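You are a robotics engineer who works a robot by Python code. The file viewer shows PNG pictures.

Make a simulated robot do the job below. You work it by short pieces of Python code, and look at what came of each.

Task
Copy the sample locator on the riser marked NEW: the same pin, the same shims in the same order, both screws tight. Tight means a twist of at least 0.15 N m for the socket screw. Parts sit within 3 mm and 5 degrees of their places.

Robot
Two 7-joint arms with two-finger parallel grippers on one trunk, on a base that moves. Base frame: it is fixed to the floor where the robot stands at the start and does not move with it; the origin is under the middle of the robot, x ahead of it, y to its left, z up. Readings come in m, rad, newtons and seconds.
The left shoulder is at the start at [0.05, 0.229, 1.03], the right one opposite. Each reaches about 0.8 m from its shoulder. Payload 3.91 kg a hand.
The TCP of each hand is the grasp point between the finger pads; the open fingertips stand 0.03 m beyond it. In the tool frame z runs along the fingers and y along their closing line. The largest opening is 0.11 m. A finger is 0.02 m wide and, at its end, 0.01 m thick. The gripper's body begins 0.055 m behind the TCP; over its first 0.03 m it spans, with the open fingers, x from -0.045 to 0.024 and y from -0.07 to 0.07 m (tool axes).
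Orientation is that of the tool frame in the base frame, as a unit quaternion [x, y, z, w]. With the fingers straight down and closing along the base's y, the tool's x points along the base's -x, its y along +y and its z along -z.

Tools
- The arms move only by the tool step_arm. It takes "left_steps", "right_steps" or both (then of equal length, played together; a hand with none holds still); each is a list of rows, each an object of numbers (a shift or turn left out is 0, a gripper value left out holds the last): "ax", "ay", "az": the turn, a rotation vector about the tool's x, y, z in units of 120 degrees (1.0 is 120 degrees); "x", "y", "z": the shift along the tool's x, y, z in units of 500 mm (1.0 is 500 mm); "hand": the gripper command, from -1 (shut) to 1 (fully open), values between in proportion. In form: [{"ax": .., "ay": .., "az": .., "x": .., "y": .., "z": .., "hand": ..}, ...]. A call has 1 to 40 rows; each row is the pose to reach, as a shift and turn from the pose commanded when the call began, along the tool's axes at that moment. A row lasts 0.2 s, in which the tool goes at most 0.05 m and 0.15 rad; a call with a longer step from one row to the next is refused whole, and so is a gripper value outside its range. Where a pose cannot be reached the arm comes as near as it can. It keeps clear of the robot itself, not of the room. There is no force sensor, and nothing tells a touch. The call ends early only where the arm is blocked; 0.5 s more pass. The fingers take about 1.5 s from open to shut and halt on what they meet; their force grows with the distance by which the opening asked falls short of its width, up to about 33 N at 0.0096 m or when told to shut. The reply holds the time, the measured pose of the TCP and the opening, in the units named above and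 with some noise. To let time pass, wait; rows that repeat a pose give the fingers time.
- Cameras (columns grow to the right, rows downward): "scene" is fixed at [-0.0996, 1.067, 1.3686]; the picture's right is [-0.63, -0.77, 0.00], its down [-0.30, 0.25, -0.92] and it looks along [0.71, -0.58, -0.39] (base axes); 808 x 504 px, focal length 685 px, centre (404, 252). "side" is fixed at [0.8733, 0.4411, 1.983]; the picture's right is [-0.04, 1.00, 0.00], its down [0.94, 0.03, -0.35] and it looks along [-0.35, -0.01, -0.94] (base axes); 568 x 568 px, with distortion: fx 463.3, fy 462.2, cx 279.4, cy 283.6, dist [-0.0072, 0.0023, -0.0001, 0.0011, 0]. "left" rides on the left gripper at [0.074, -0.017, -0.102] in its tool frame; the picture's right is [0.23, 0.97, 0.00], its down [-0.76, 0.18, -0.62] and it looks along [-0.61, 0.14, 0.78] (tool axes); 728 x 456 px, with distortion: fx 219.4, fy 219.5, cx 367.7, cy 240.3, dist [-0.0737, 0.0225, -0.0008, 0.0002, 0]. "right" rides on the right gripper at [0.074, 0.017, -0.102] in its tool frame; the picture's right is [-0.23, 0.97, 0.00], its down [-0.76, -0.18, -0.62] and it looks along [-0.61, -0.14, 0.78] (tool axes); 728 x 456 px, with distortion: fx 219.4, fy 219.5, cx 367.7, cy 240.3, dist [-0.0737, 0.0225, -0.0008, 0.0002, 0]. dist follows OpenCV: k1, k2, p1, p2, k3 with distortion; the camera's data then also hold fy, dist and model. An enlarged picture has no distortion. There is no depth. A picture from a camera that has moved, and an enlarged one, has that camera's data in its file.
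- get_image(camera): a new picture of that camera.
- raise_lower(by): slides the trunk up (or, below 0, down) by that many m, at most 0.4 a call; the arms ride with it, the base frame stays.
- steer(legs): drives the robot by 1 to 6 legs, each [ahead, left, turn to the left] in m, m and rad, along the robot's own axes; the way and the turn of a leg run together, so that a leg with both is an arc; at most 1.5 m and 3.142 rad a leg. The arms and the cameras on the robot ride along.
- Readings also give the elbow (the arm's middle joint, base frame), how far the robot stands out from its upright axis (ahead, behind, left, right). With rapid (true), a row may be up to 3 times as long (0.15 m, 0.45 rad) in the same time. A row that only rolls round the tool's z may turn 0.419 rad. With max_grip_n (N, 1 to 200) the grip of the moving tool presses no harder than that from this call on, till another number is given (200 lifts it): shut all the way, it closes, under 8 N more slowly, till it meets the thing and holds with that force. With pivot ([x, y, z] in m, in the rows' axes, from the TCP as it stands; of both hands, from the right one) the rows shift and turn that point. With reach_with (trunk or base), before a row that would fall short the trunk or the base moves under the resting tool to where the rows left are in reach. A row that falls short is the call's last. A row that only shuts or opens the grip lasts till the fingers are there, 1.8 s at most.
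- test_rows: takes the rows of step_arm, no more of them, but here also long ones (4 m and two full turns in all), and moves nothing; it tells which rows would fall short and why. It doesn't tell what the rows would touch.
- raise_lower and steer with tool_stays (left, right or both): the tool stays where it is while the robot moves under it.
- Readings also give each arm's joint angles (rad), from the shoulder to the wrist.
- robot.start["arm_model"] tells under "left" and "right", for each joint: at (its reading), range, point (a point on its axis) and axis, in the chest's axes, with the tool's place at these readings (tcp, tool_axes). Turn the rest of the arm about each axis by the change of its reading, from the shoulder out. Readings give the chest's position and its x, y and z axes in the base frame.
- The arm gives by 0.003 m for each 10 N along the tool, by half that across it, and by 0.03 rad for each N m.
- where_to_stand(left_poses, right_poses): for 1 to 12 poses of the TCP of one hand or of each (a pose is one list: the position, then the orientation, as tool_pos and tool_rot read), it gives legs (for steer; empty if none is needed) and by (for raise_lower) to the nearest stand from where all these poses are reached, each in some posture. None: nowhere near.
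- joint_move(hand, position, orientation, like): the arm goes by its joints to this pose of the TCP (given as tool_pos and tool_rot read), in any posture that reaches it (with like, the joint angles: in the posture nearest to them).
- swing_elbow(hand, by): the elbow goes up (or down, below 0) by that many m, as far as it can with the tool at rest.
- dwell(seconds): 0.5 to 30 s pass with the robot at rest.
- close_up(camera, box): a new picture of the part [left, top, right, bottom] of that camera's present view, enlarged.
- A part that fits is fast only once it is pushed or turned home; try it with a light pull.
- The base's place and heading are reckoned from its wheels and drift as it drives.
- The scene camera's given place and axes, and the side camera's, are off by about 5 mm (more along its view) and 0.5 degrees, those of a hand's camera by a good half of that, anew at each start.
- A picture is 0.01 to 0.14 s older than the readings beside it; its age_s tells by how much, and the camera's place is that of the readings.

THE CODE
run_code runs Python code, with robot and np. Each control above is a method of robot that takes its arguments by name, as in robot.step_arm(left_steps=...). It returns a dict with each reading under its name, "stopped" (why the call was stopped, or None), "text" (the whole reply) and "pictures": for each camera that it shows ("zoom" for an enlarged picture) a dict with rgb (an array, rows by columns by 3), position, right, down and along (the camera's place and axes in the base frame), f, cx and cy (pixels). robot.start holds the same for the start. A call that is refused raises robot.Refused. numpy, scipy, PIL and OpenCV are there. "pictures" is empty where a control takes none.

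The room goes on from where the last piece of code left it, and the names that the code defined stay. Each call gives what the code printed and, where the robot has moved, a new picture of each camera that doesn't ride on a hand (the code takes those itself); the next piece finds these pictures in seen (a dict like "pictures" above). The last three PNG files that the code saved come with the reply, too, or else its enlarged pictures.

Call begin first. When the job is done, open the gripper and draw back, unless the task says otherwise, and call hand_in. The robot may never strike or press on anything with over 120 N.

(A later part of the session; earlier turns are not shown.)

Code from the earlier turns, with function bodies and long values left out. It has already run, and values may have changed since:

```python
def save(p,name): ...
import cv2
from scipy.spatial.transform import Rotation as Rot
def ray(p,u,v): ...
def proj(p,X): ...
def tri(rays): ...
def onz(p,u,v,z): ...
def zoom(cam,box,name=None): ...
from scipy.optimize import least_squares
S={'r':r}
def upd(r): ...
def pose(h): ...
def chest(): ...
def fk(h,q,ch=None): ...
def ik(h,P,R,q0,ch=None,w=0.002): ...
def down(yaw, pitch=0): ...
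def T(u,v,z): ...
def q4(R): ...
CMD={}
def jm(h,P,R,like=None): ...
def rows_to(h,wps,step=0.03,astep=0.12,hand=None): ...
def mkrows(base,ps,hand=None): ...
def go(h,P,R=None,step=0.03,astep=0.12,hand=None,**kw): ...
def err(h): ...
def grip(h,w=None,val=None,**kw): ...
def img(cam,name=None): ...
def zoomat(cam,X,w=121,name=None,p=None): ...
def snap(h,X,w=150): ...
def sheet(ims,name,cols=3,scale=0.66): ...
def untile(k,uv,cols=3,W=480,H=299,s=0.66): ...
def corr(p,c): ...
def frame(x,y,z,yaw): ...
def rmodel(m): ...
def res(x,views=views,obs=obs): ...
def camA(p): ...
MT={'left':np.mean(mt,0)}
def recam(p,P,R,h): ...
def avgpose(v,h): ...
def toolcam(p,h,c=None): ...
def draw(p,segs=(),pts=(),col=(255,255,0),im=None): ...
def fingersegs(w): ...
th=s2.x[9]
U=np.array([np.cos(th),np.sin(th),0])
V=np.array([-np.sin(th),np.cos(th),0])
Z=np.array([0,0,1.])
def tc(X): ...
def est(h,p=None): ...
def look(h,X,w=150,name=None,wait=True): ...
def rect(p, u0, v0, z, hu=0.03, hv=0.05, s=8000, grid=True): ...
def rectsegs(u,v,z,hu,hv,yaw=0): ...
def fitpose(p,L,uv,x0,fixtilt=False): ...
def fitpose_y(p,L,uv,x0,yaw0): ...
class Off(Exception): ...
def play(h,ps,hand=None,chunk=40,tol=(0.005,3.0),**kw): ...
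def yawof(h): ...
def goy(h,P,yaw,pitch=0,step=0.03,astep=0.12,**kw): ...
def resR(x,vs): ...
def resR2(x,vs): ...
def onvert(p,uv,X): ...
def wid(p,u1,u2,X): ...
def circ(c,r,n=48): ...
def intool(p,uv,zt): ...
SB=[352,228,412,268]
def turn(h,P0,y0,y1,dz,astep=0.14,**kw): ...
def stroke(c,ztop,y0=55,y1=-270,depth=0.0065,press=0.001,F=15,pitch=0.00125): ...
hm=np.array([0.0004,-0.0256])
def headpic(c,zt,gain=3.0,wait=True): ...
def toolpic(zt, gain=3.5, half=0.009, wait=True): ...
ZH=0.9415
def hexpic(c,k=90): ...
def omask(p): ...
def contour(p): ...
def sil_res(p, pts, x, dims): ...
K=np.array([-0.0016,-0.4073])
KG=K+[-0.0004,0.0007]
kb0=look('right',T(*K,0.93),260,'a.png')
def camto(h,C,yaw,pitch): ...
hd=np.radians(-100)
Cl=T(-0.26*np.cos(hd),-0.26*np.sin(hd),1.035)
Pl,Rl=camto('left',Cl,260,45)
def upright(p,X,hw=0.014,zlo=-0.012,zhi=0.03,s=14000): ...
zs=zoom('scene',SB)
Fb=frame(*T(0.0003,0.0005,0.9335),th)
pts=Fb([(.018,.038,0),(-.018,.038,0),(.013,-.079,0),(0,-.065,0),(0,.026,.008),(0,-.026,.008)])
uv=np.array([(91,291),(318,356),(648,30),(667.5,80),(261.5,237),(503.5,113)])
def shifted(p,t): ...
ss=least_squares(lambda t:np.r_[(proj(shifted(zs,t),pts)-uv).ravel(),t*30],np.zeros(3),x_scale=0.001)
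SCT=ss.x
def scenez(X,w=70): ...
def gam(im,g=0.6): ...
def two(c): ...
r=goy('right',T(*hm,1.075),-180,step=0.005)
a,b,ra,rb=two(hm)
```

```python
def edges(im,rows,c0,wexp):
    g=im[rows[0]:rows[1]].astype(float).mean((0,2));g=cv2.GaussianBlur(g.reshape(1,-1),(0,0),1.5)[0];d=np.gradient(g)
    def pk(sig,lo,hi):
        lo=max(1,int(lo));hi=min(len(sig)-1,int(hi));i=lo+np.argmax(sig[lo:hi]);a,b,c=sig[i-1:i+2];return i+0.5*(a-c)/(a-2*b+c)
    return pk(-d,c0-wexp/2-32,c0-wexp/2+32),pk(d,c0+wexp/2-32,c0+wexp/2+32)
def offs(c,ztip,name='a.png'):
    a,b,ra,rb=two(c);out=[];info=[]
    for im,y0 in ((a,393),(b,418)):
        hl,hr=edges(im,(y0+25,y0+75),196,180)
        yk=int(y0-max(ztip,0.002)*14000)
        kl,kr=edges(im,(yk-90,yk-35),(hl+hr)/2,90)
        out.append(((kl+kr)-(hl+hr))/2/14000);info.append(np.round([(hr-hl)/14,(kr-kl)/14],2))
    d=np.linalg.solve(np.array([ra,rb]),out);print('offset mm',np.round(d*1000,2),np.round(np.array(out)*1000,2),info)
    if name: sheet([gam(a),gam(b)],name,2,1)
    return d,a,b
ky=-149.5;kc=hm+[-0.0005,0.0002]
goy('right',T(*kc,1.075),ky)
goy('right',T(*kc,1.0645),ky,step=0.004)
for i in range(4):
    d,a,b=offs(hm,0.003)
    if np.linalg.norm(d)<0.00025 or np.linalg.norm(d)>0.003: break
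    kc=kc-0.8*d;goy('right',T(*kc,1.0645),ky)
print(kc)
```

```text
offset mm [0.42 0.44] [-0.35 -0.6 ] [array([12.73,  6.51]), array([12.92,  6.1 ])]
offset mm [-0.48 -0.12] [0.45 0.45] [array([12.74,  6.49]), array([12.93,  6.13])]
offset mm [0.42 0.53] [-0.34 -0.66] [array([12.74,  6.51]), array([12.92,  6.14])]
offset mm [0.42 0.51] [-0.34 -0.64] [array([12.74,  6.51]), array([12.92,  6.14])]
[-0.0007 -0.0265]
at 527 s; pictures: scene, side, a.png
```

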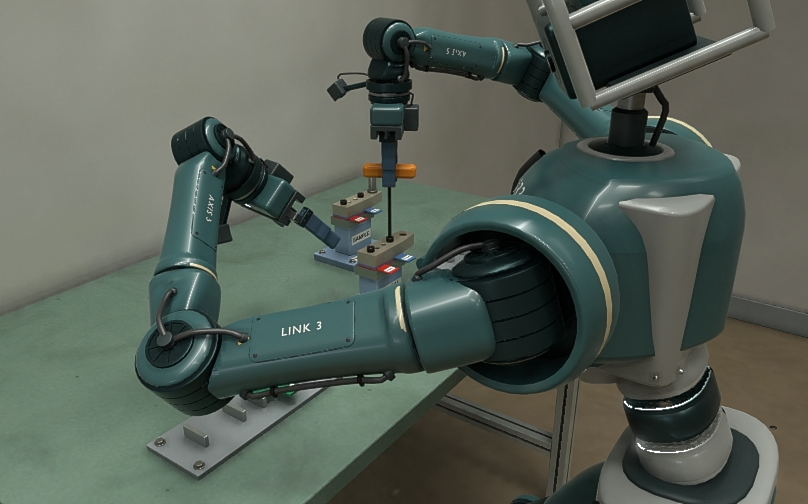

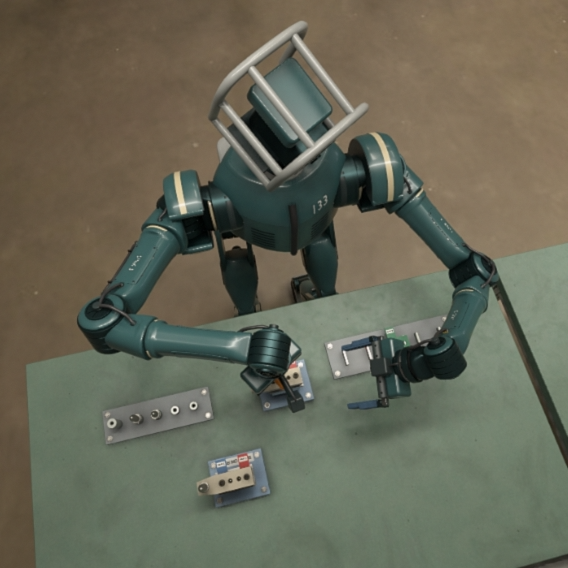

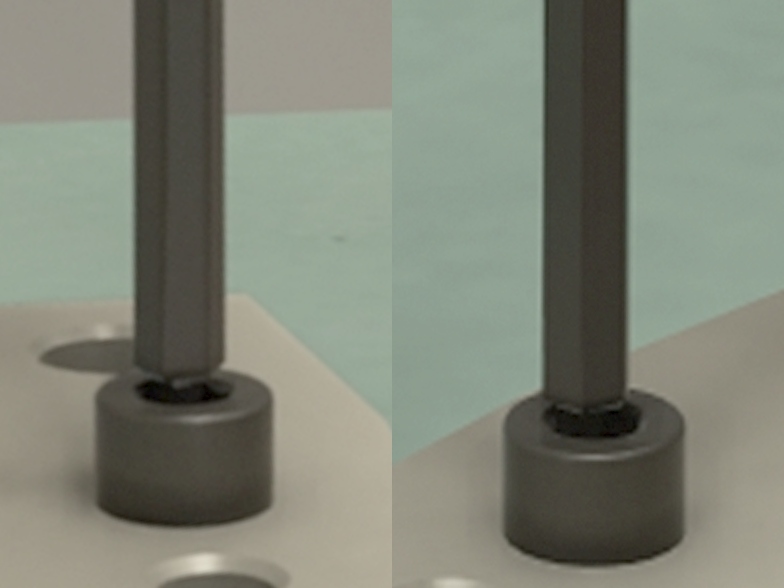

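```python
d,a0,b0=offs(hm,0.003,None)
kc=np.array([-0.0003,-0.0258]) if np.linalg.norm(d)>0.0004 else kc
goy('right',T(*kc,1.0625),ky,step=0.001)
d,a1,b1=offs(hm,0.002,None)
goy('right',T(*kc,1.0595),ky,step=0.001)
d,a2,b2=offs(hm,0.002,None);print(err('right'),tc(fk('right',S['r']['right_joint angles'])[0]))
sheet([gam(x[200:]) for x in (a0,a1,a2,b0,b1,b2)],'a.png',3,1)
```

```text
offset mm [-0.36 -0.18] [0.33 0.4 ] [array([12.74,  6.48]), array([12.93,  6.05])]
offset mm [-0.29 -0.13] [0.27 0.31] [array([12.74,  6.49]), array([12.91,  6.02])]
offset mm [0.11 0.18] [-0.08 -0.19] [array([12.73,  6.49]), array([12.91,  6.05])]
(array([0.4  , 0.221, 0.1  ]), array([-0.045 ,  0.1054,  0.0533])) [ 0.0011 -0.025   1.0596]
at 530 s; pictures: scene, side, a.png
```

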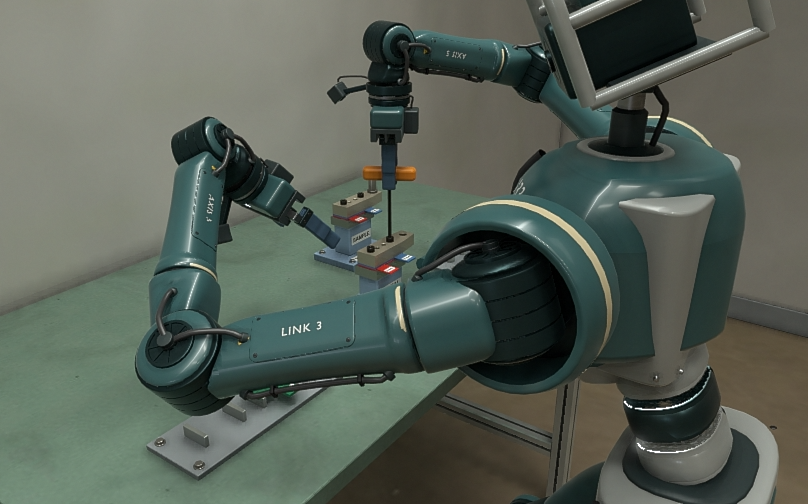

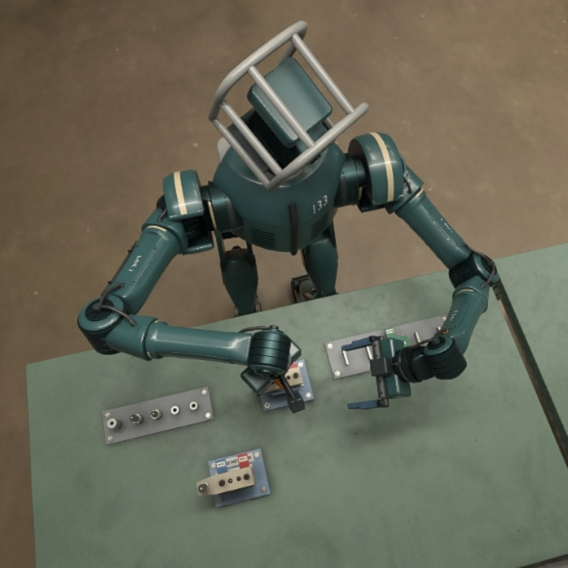

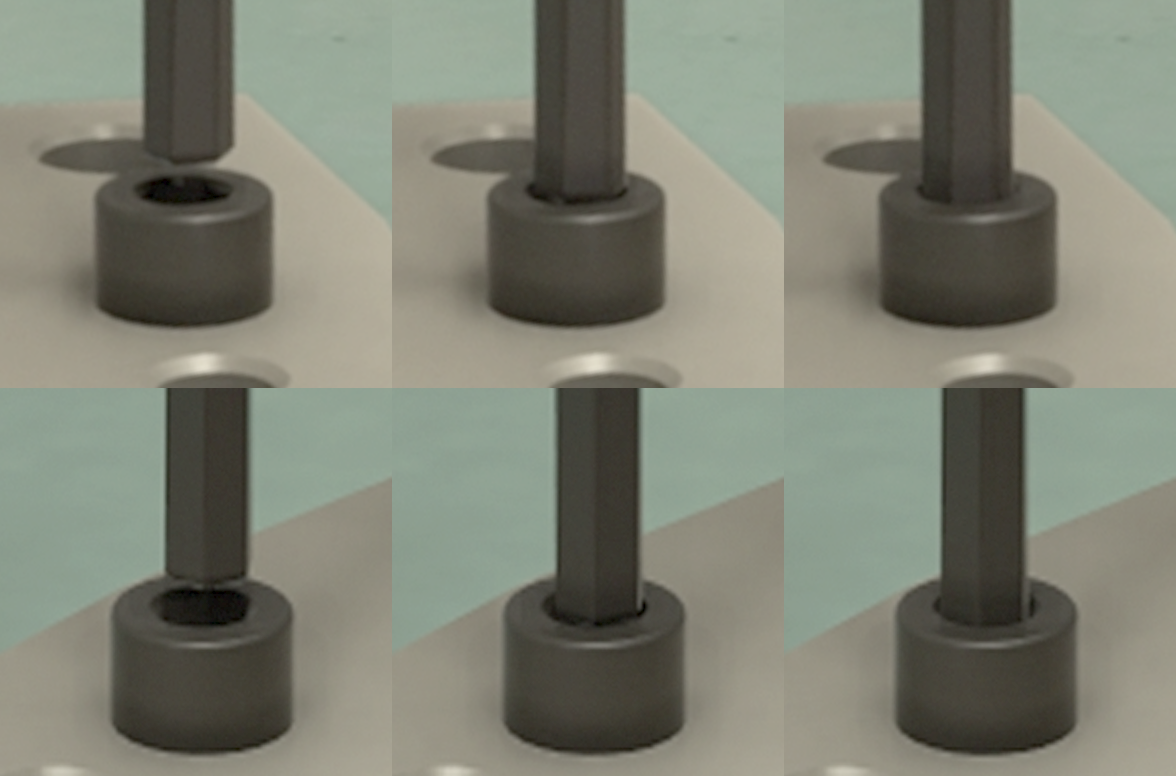

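```python
def handle_z():
    p=scenez(CMD['right'][0]-0.012*Z,100);m=omask(p);ys,xs=np.nonzero(m)
    o,d=ray(p,xs.mean(),ys.mean());return tri([(o,d),(CMD['right'][0],Z)])[0][2]
z0=handle_z()
goy('right',T(*kc,1.0565),ky,step=0.001);upd(robot.dwell(seconds=0.5));print('handle sank',(z0-handle_z())*1000,tc(fk('right',S['r']['right_joint angles'])[0]))
y=ky;w0=S['r']['right_grip_width'];pics=[]
for k in range(8):
    y-=5;goy('right',T(*kc,1.0565),y);upd(robot.dwell(seconds=0.5))
    w=S['r']['right_grip_width'];Pf,Rf,_=fk('right',S['r']['right_joint angles'])
    print(y,w,np.round(err('right')[1],2),np.round(np.degrees(Rot.from_matrix(Rf@CMD['right'][1].T).as_rotvec()),2))
    pics.append(gam(two(hm)[0][200:]))
    if w>w0+0.0008: break
sheet(pics,'a.png',4,0.9);look('right',CMD['right'][0]-0.015*Z,260,'b.png');
```

```text
handle sank 2.2054270207934046 [ 0.0006 -0.0247  1.0572]
-154.5 0.0195 [-0.08  0.21 -0.03] [0.02 0.04 0.11]
-159.5 0.0195 [ 0.25 -0.04  0.22] [0.1  0.1  0.21]
-164.5 0.0195 [ 0.03 -0.11 -0.04] [ 0.14  0.08 -0.04]
-169.5 0.0195 [-0.14  0.09 -0.13] [0.02 0.08 0.07]
-174.5 0.0195 [0.11 0.02 0.31] [ 0.07 -0.03  0.26]
-179.5 0.0195 [ 0.1   0.13 -0.04] [ 0.14  0.09 -0.09]
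-184.5 0.0195 [-0.02  0.23 -0.  ] [0.04 0.17 0.05]
-189.5 0.0195 [-0.01  0.11  0.06] [ 0.03  0.14 -0.04]
at 544 s; pictures: scene, side, a.png, b.png
```

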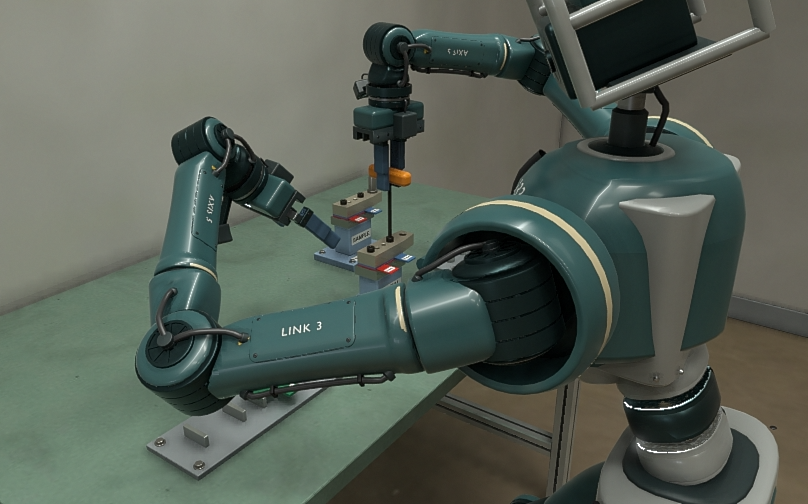

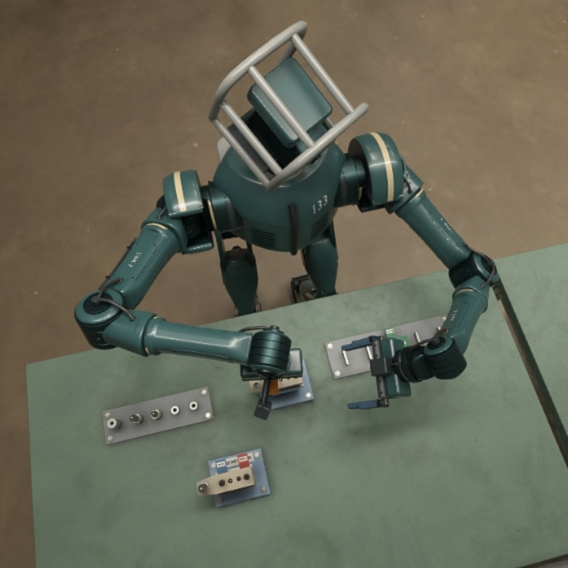

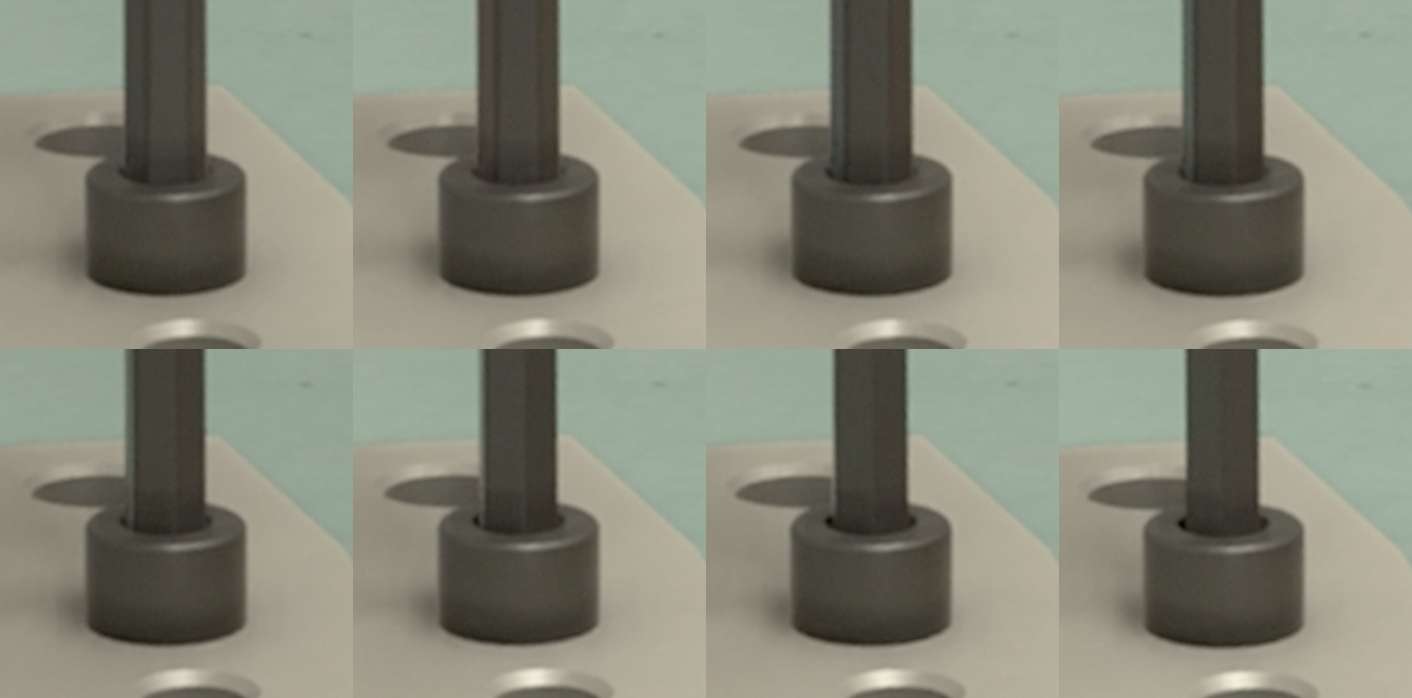

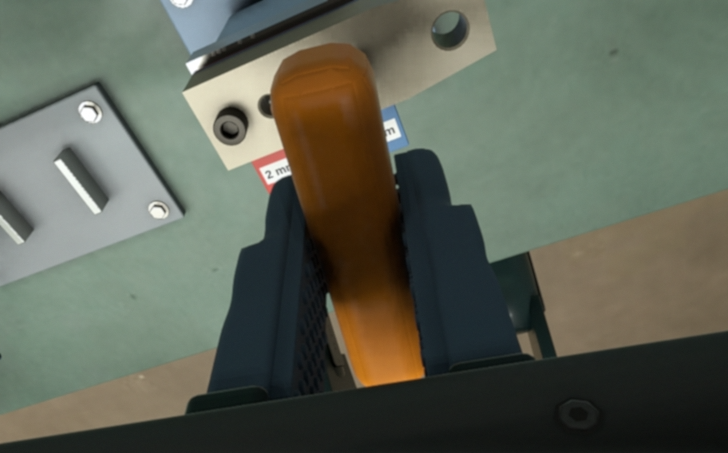

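```python
def hang():
    # handle's turn in the grip (deg), from the edge of the handle's near end in the right camera
    p=img('right');z=zoom('right',[290,130,440,230]);pt=toolcam(z,'right');m=omask(z)
    q=proj(pt,[[0.032,0,0.002]])[0];row=int(q[1]);xs=np.nonzero(m[row-5:row+5].mean(0)>0.5)[0]
    return (xs.min()+xs.max())/2-q[0]
def tighten(kc,y,ymin,step=5,z=1.0565,dw=0.0008):
    w0=0.0195;pics=[]
    while y-step>=ymin:
        y-=step;goy('right',T(*kc,z),y);upd(robot.dwell(seconds=0.5))
        w=S['r']['right_grip_width'];Pf,Rf,_=fk('right',S['r']['right_joint angles'])
        print(y,w,np.round(err('right')[1][2],2),np.round(np.degrees(Rot.from_matrix(Rf@CMD['right'][1].T).as_rotvec())[2],2),round(hang(),1),S['r']['right_joint angles'][6])
        if w>w0+dw: break
    return y
print(hang())
y=tighten(kc,y,-270)
d,a,b=offs(hm,0.002);look('right',CMD['right'][0]-0.015*Z,260,'b.png');
```

```text
-3.800111644202957
-194.5 0.0195 0.12 0.12 0.7 1.415
-199.5 0.0195 0.2 0.05 1.7 1.501
-204.5 0.0195 0.26 0.3 1.7 1.581
-209.5 0.0195 0.42 0.43 1.7 1.663
-214.5 0.0195 0.22 0.06 1.2 1.752
-219.5 0.0195 0.09 0.19 1.2 1.836
-224.5 0.0195 0.15 0.09 1.2 1.922
-229.5 0.0195 0.28 0.43 0.2 2.002
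-234.5 0.0195 0.1 0.02 0.2 2.094
-239.5 0.0195 0.31 0.25 0.7 2.173
-244.5 0.0195 0.48 0.54 0.7 2.253
-249.5 0.0194 0.16 0.1 -0.3 2.346
-254.5 0.0194 -0.08 -0.05 0.2 2.426
-259.5 0.0194 -0.17 -0.19 -0.3 2.512
-264.5 0.0194 -0.22 -0.04 -1.3 2.594
-269.5 0.0194 0.01 -0.08 77.2 2.676
offset mm [ 0.05 -0.09] [-0.07  0.01] [array([12.75,  6.45]), array([12.97,  5.98])]
at 561 s; pictures: scene, side, a.png, b.png
```

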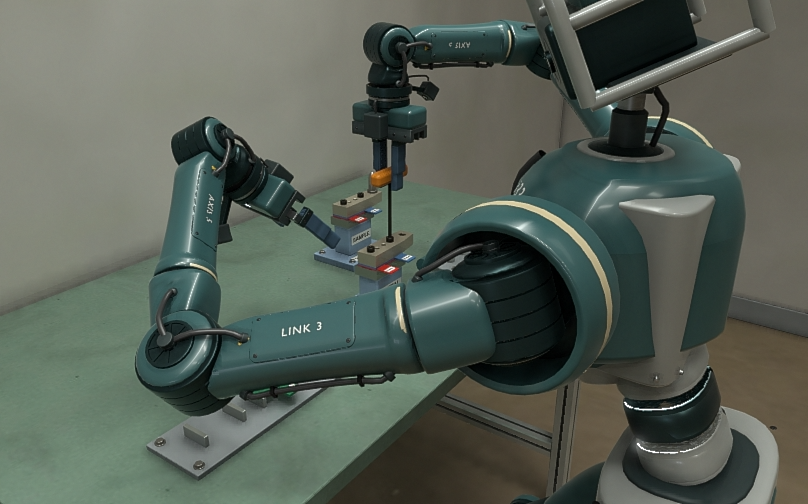

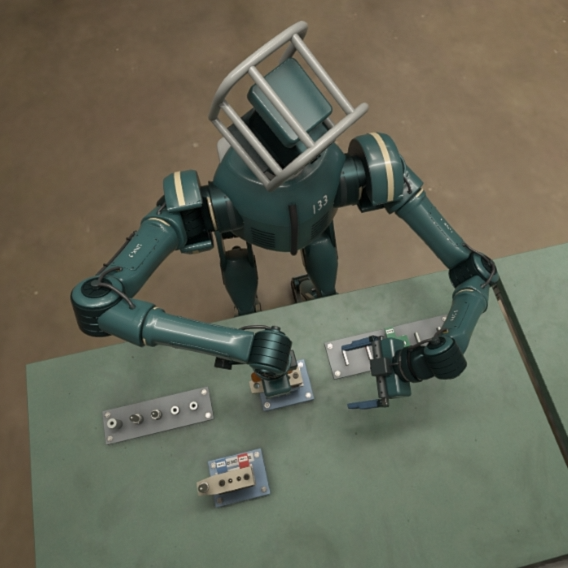

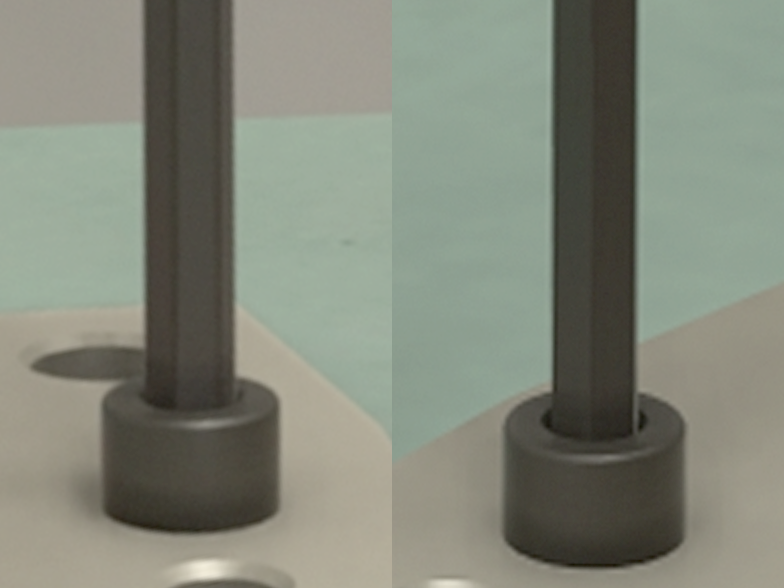

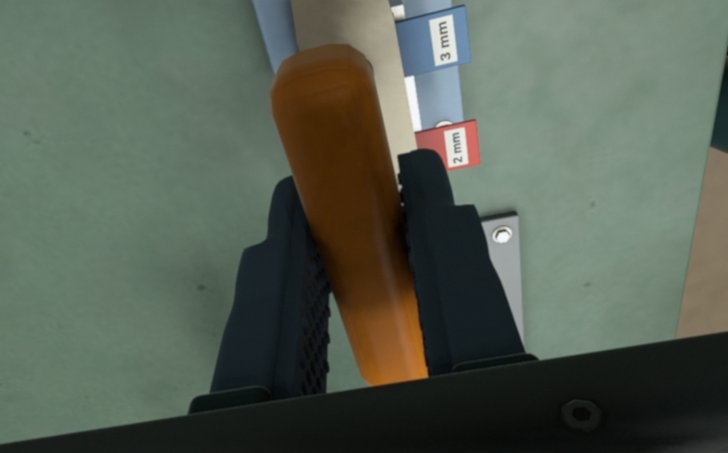

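```python
goy('right',T(*kc,1.0565),-268)
goy('right',T(*kc,1.075),-268,step=0.003)
za=zoom('scene',SB,'b.png')
a,b,ra,rb=two(hm);sheet([gam(a),gam(b)],'a.png',2,1)
print(S['r']['right_grip_width'])
zoom('scene',[333,189,393,229],'c.png');
```

```text
clock: 563.5
left_tool_pos: [0.714, 0.5906, 1.0137]
left_tool_rot: [0.621, 0.685, -0.255, 0.284]
left_grip_width: 0.1096
left_joint angles: [1.227, 0.557, -0.836, 1.63, -1.309, 1.543, 2.424]
left_elbow: [0.4763, 0.856, 0.998]
right_tool_pos: [0.7221, 0.4145, 1.0687]
right_tool_rot: [0.805, -0.594, -0.002, 0.001]
right_grip_width: 0.0195
right_joint angles: [2.176, 0.545, -1.782, 1.696, -1.047, 1.627, 2.655]
right_elbow: [0.6498, 0.1203, 1.2319]
right joints allow a turn about the tool's z of: [0.698, -5.76]
trunk travel left (down, up): [-0.299, 0.204]
robot x, y, heading: [0.2797, 0.4052, 0.277]
stands out: [0.547, 0.295, 0.455, 0.438]
chest position: [0.2804, 0.4068, 1.0776]
chest axes: [[0.9626, 0.2709, -0.0016], [-0.2709, 0.9626, 0.0004], [0.0017, 0.0001, 1.0]]
Traceback (most recent call last):
  File "code69", line 3, in <module>
    goy('right',T(*kc,1.075),-268,step=0.003)
    ~~~^^^^^^^^^^^^^^^^^^^^^^^^^^^^^^^^^^^^^^
  File "code40", line 28, in goy
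    return play(h,rows_to(h,wps,step,astep),**kw)
  File "code40", line 18, in play
    print(r['text']);raise Off('%s %s %s'%(r['stopped'],e,a))
                     ^^^^^^^^^^^^^^^^^^^^^^^^^^^^^^^^^^^^^^^^
Off: None [ 0.9    0.621 -6.3  ] [ 0.0425  0.2526 -0.5999]
at 564 s; pictures: scene, side
```

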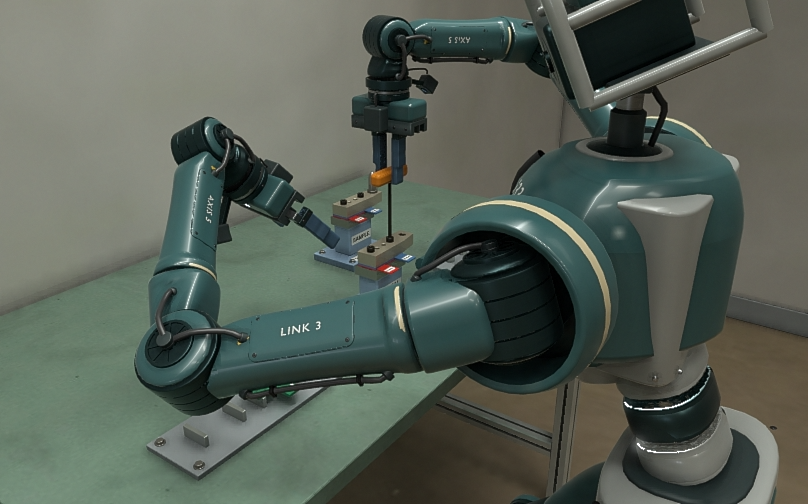

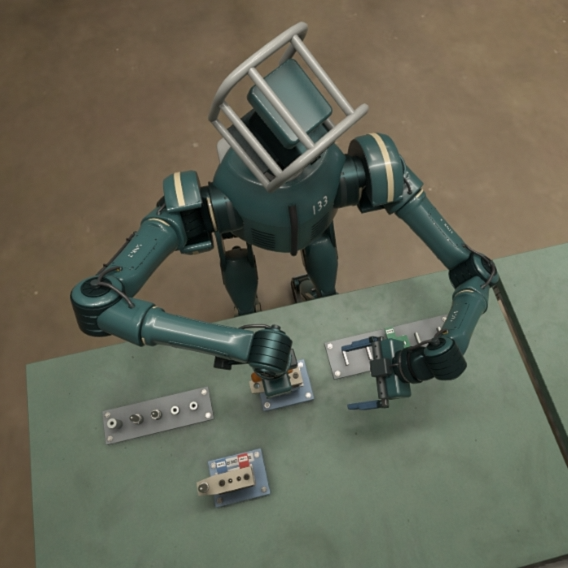

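```python
goy('right',T(*kc,1.068),-268.5,step=0.003,tol=(0.01,3))
upd(robot.dwell(seconds=0.5));print(err('right'),tc(fk('right',S['r']['right_joint angles'])[0]),S['r']['right_grip_width'])
za=zoom('scene',SB,'b.png')
a,b,ra,rb=two(hm);sheet([gam(a),gam(b)],'a.png',2,1)
zoom('scene',[345,150,435,215],'c.png');
```

```text
(array([-0.6  ,  0.721,  0.1  ]), array([ 0.3449, -0.1116, -0.1679])) [ 0.0014 -0.0263  1.0681] 0.0193
at 566 s; pictures: scene, side, b.png, a.png, c.png
```

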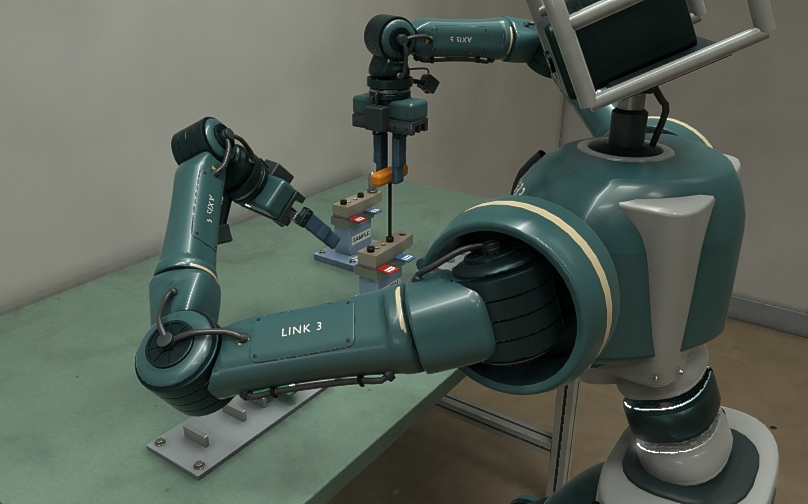

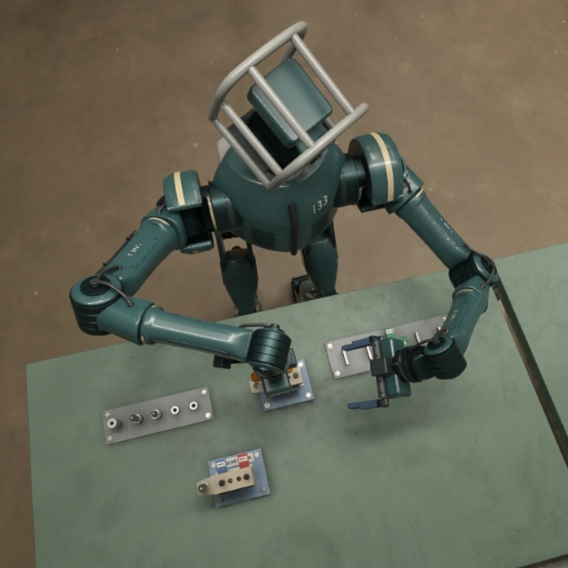

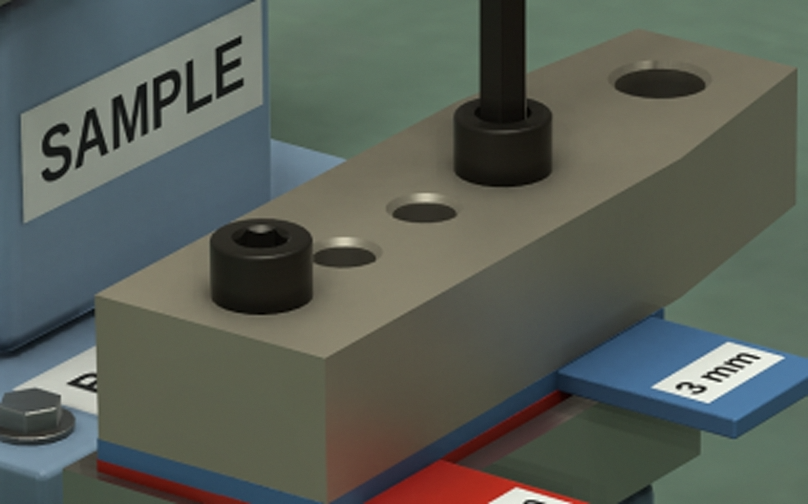

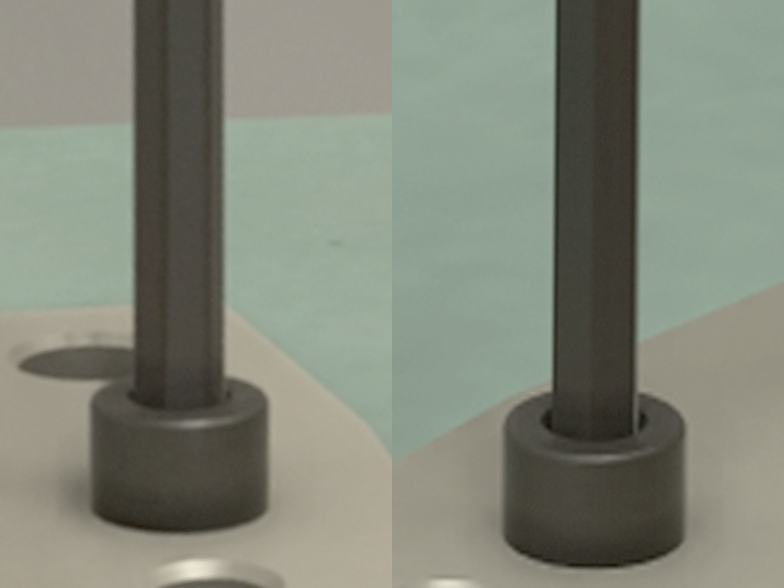

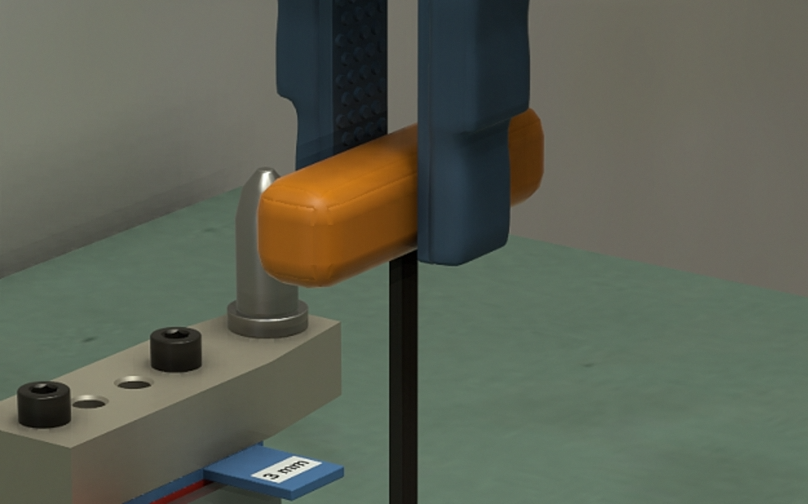

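```python
print(grip('right',val=-1,max_grip_n=6));upd(robot.dwell(seconds=0.5))
z0=handle_z()
goy('right',T(*kc,1.0565),-268.5,step=0.002,tol=(0.01,3))
upd(robot.dwell(seconds=0.5));print(err('right'),tc(fk('right',S['r']['right_joint angles'])[0]),S['r']['right_grip_width'],(handle_z()-z0)*1000)
def toolrect(z,zt,x0=-0.05,x1=0.05,hy=0.025,s=6000):
    p=toolcam(z,'right');H,W=int((x1-x0)*s),int(2*hy*s)
    jj,ii=np.meshgrid(np.arange(W),np.arange(H))
    X=np.stack([x1-ii.ravel()/s,-hy+jj.ravel()/s,np.full(H*W,zt)],1)-p['position'];dd=X@p['along']
    mx=(X@p['right']/dd*p['f']+p['cx']).reshape(H,W).astype(np.float32);my=(X@p['down']/dd*p['f']+p['cy']).reshape(H,W).astype(np.float32)
    return cv2.remap(z['rgb'],mx,my,cv2.INTER_CUBIC)
HB=[245,130,485,280]
def hpic(): return zoom('right',HB)
zz=hpic();save(zz,'b.png')
sheet([gam(toolrect(kb0,0.008)),gam(toolrect(zz,0.008))],'a.png',2,1)
```

```text
0.0195
(array([ 0.1  , -0.279,  1.8  ]), array([-0.0193, -0.4127,  0.1526])) [ 0.0005 -0.0259  1.057 ] 0.02 -1.6508671262926988
at 569 s; pictures: scene, side, b.png, a.png
```

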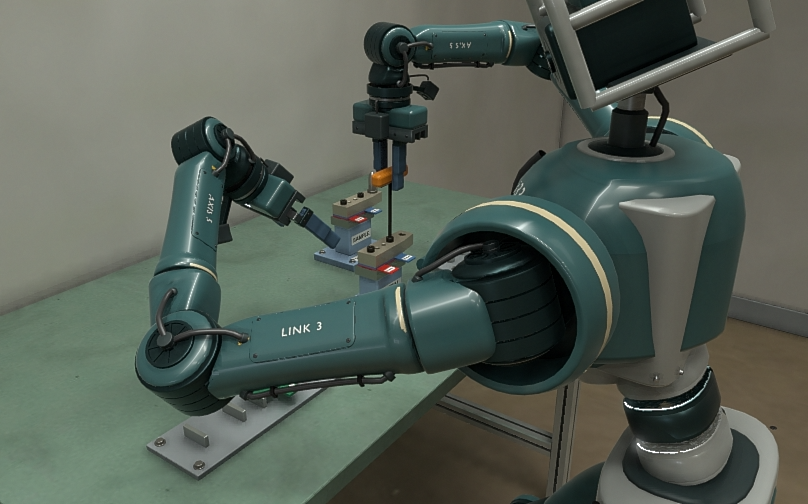

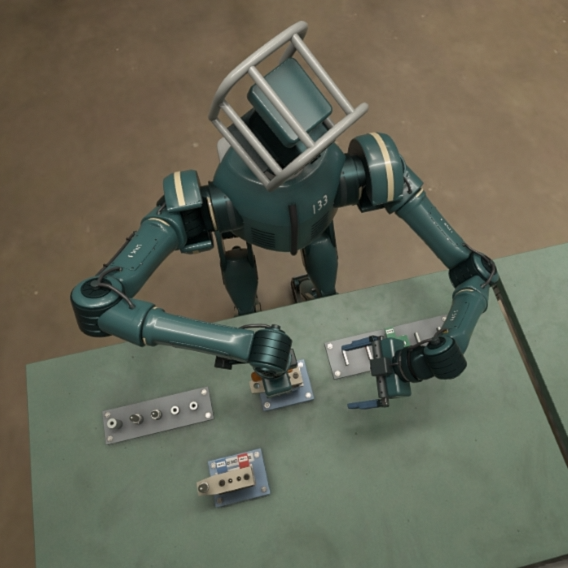

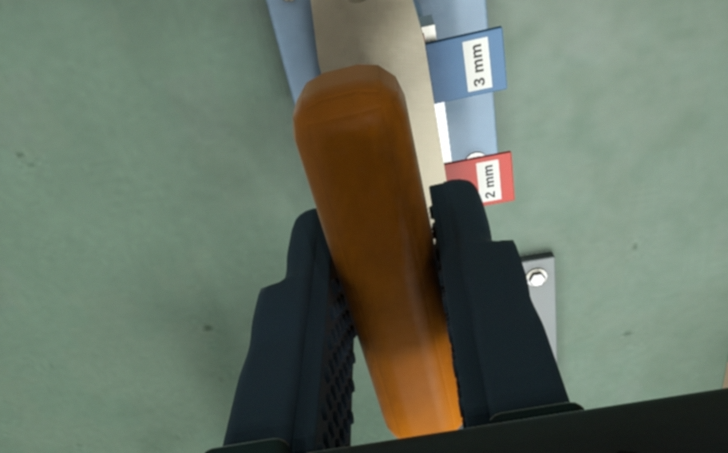

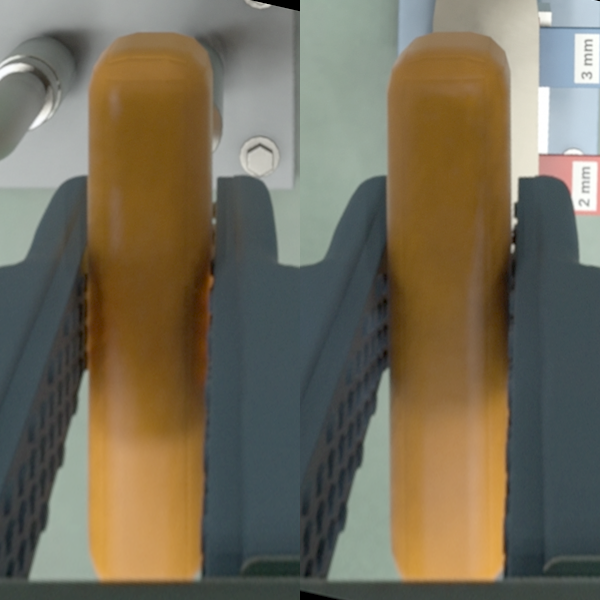

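```python
def hangle(z=None):
    z=z or hpic();im=toolrect(z,0.008).astype(float);g=(im[...,0]-im[...,1])/(im[...,0]+im[...,1]+10)
    out=[]
    for r0,r1 in ((95,160),(440,520)):
        s=cv2.GaussianBlur(g[r0:r1].mean(0).reshape(1,-1),(0,0),1.2)[0];d=np.gradient(s);i=40+np.argmax(d[40:140]);a,b,c=d[i-1:i+2];out.append(i+0.5*(a-c)/(a-2*b+c))
    return np.degrees((out[1]-out[0])/352.5)
H0=hangle(kb0);print('zero',H0,hangle(zz))
def rd(tag):
    w=S['r']['right_grip_width'];Pf,Rf,_=fk('right',S['r']['right_joint angles'])
    t=hangle()-H0
    print(tag,'w',w,'lag',np.round(err('right')[1][2],2),np.round(np.degrees(Rot.from_matrix(Rf@CMD['right'][1].T).as_rotvec())[2],2),'twist',round(t,2),'q7',S['r']['right_joint angles'][6])
    return w,t
y=-268.5
for k in range(4):
    y-=2.5;goy('right',T(*kc,1.0565),y);w,t=rd(y)
    if w>0.0212: break
upd(robot.dwell(seconds=1.5));rd('rest')
```

```text
zero -0.1889329036125408 0.43547835109974553
-271.0 w 0.0206 lag 0.36 0.39 twist 2.64 q7 2.702
-273.5 w 0.0212 lag 0.09 0.19 twist 5.02 q7 2.745
-276.0 w 0.0221 lag 0.47 0.47 twist 6.99 q7 2.782
rest w 0.0222 lag 0.47 0.36 twist 7.06 q7 2.784
at 573 s; pictures: scene, side, 852_zoom.png, 854_zoom.png, 856_zoom.png
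```

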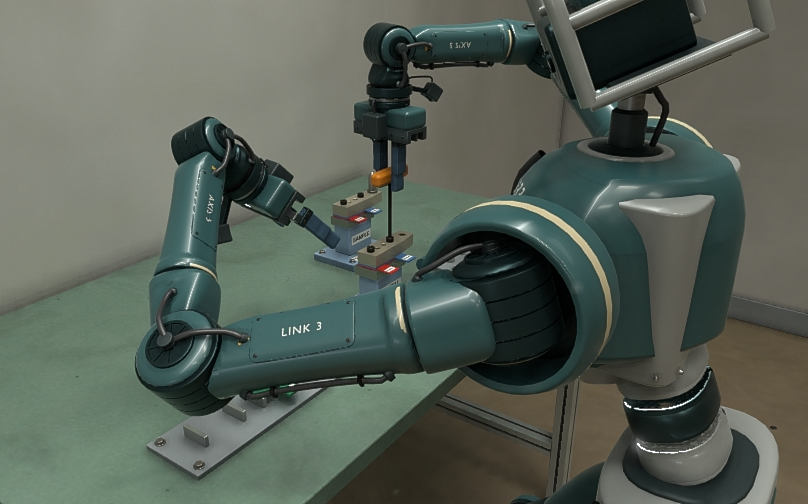

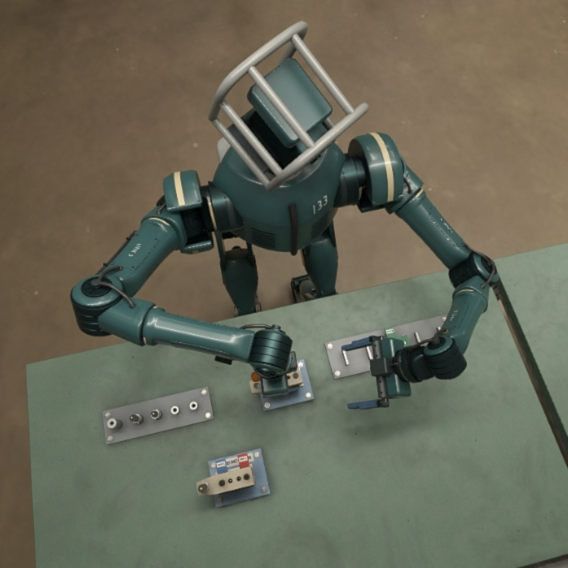

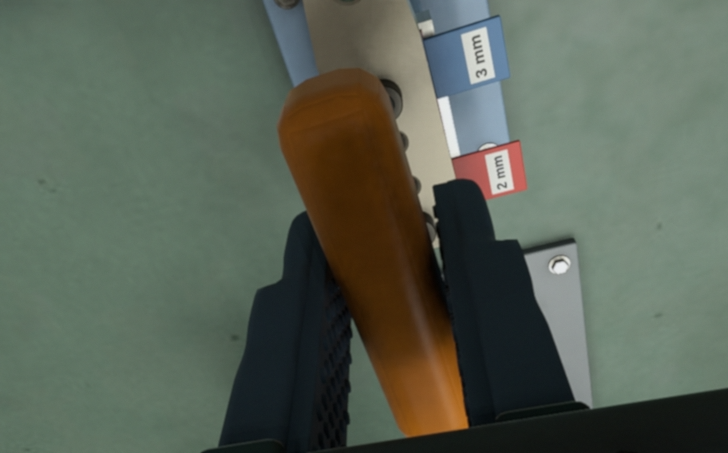

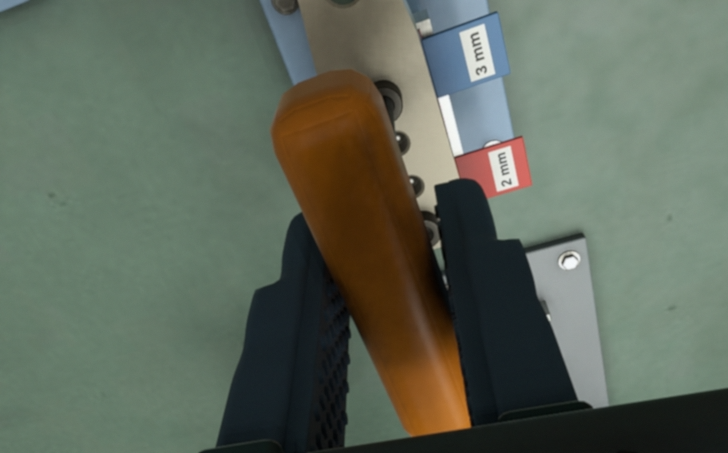

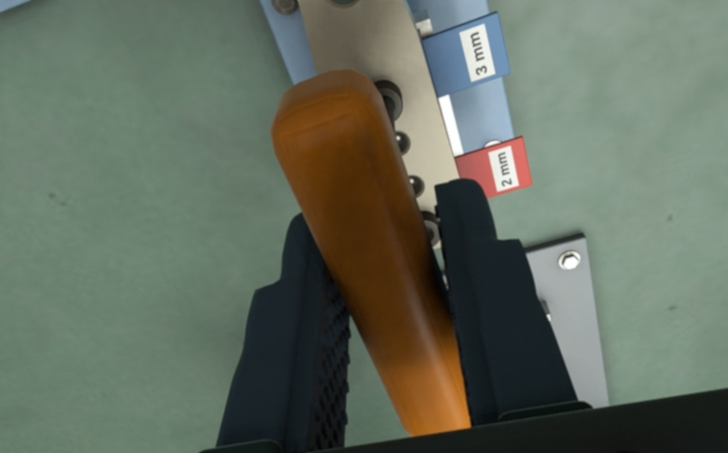

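```python
for F in (9,12,15,18,21,25):
    grip('right',val=-1,max_grip_n=F);upd(robot.dwell(seconds=1.0));w,t=rd(F)
    if t<2.5: break
zoom('scene',SB,'b.png');
```

```text
9 w 0.0222 lag 0.39 0.24 twist 7.04 q7 2.786
12 w 0.0219 lag 0.06 0.08 twist 7.16 q7 2.786
15 w 0.0219 lag 0.06 0.08 twist 7.07 q7 2.786
18 w 0.0218 lag 0.39 0.43 twist 6.46 q7 2.78
21 w 0.0211 lag 0.39 0.41 twist 6.36 q7 2.782
25 w 0.0211 lag 0.39 0.41 twist 6.28 q7 2.782
at 582 s; pictures: scene, side, b.png
```

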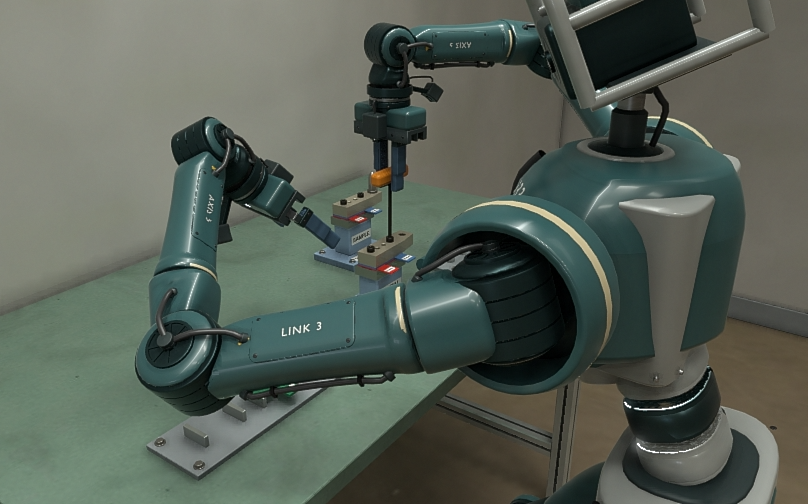

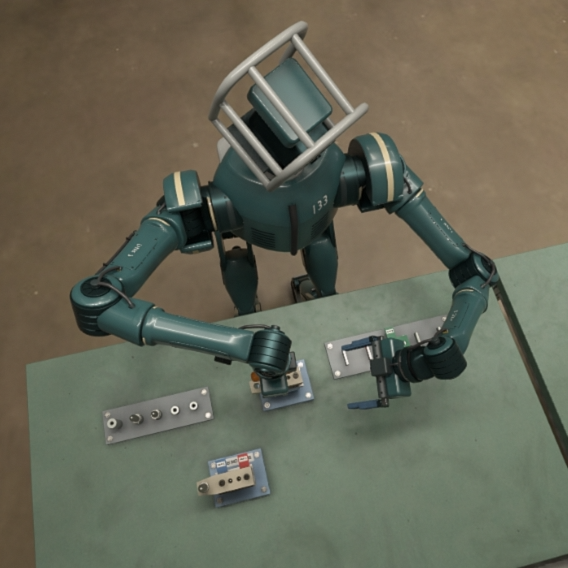

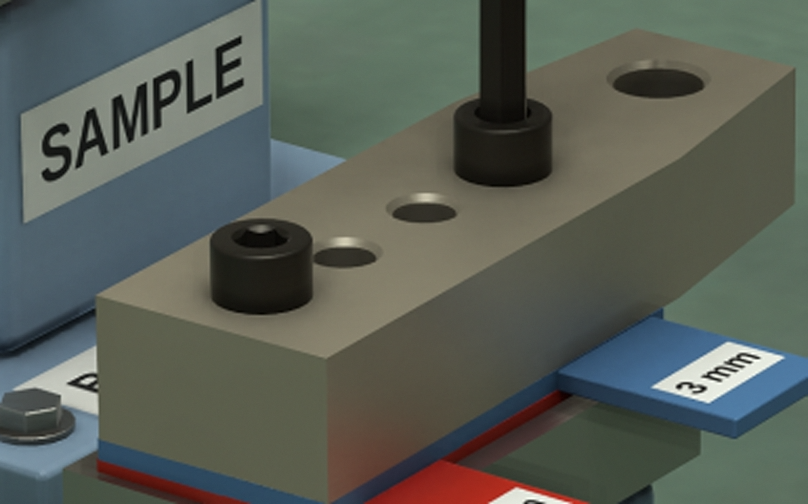

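```python
grip('right',val=-1,max_grip_n=14);upd(robot.dwell(seconds=0.5));rd('14')
for k in range(3):
    y-=2;goy('right',T(*kc,1.0565),y);w,t=rd(y)
zoom('scene',SB,'b.png');
```

```text
14 w 0.0217 lag 0.39 0.3 twist 6.2 q7 2.784
-278.0 w 0.022 lag 0.84 0.84 twist 7.23 q7 2.808
-280.0 w 0.0226 lag 1.38 1.44 twist 8.68 q7 2.834
-282.0 w 0.0228 lag 1.03 0.95 twist 10.01 q7 2.873
at 585 s; pictures: scene, side, b.png
```

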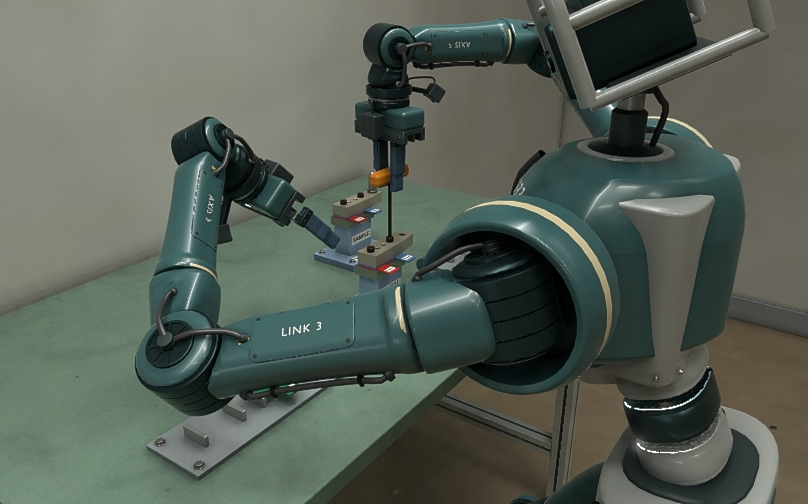

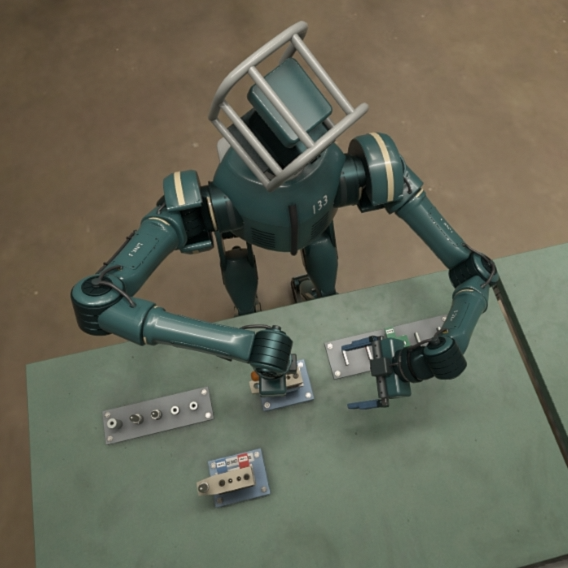

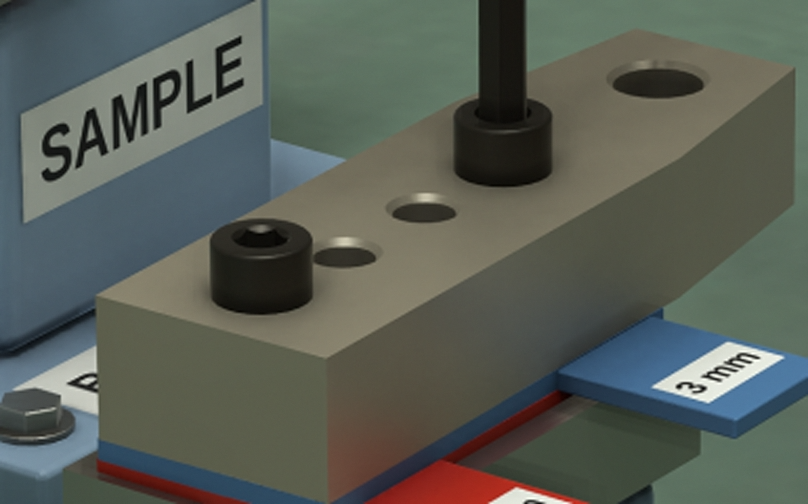

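```python
for y in (-278,-274,-271.5):
    goy('right',T(*kc,1.0565),y);w,t=rd(y)
grip('right',val=-1,max_grip_n=6);upd(robot.dwell(seconds=0.5));rd('6N')
for y in (-270,-268.5,-267,-265.5,-264):
    goy('right',T(*kc,1.0565),y);w,t=rd(y)
zoom('scene',SB,'b.png');
```

```text
-278 w 0.0224 lag 0.36 0.33 twist 6.9 q7 2.817
-274 w 0.0205 lag 0.26 0.2 twist 2.94 q7 2.754
-271.5 w 0.0197 lag 0.13 0.21 twist 0.71 q7 2.712
6N w 0.0197 lag 0.13 0.16 twist 0.62 q7 2.71
-270 w 0.0197 lag -0.39 -0.32 twist 0.46 q7 2.693
-268.5 w 0.0197 lag -0.26 -0.29 twist 0.38 q7 2.669
-267 w 0.0197 lag -0.11 -0.16 twist 0.4 q7 2.642
-265.5 w 0.0197 lag -0.14 -0.25 twist 0.39 q7 2.611
-264 w 0.0197 lag -0.15 -0.18 twist 0.36 q7 2.585
at 591 s; pictures: scene, side, b.png
```

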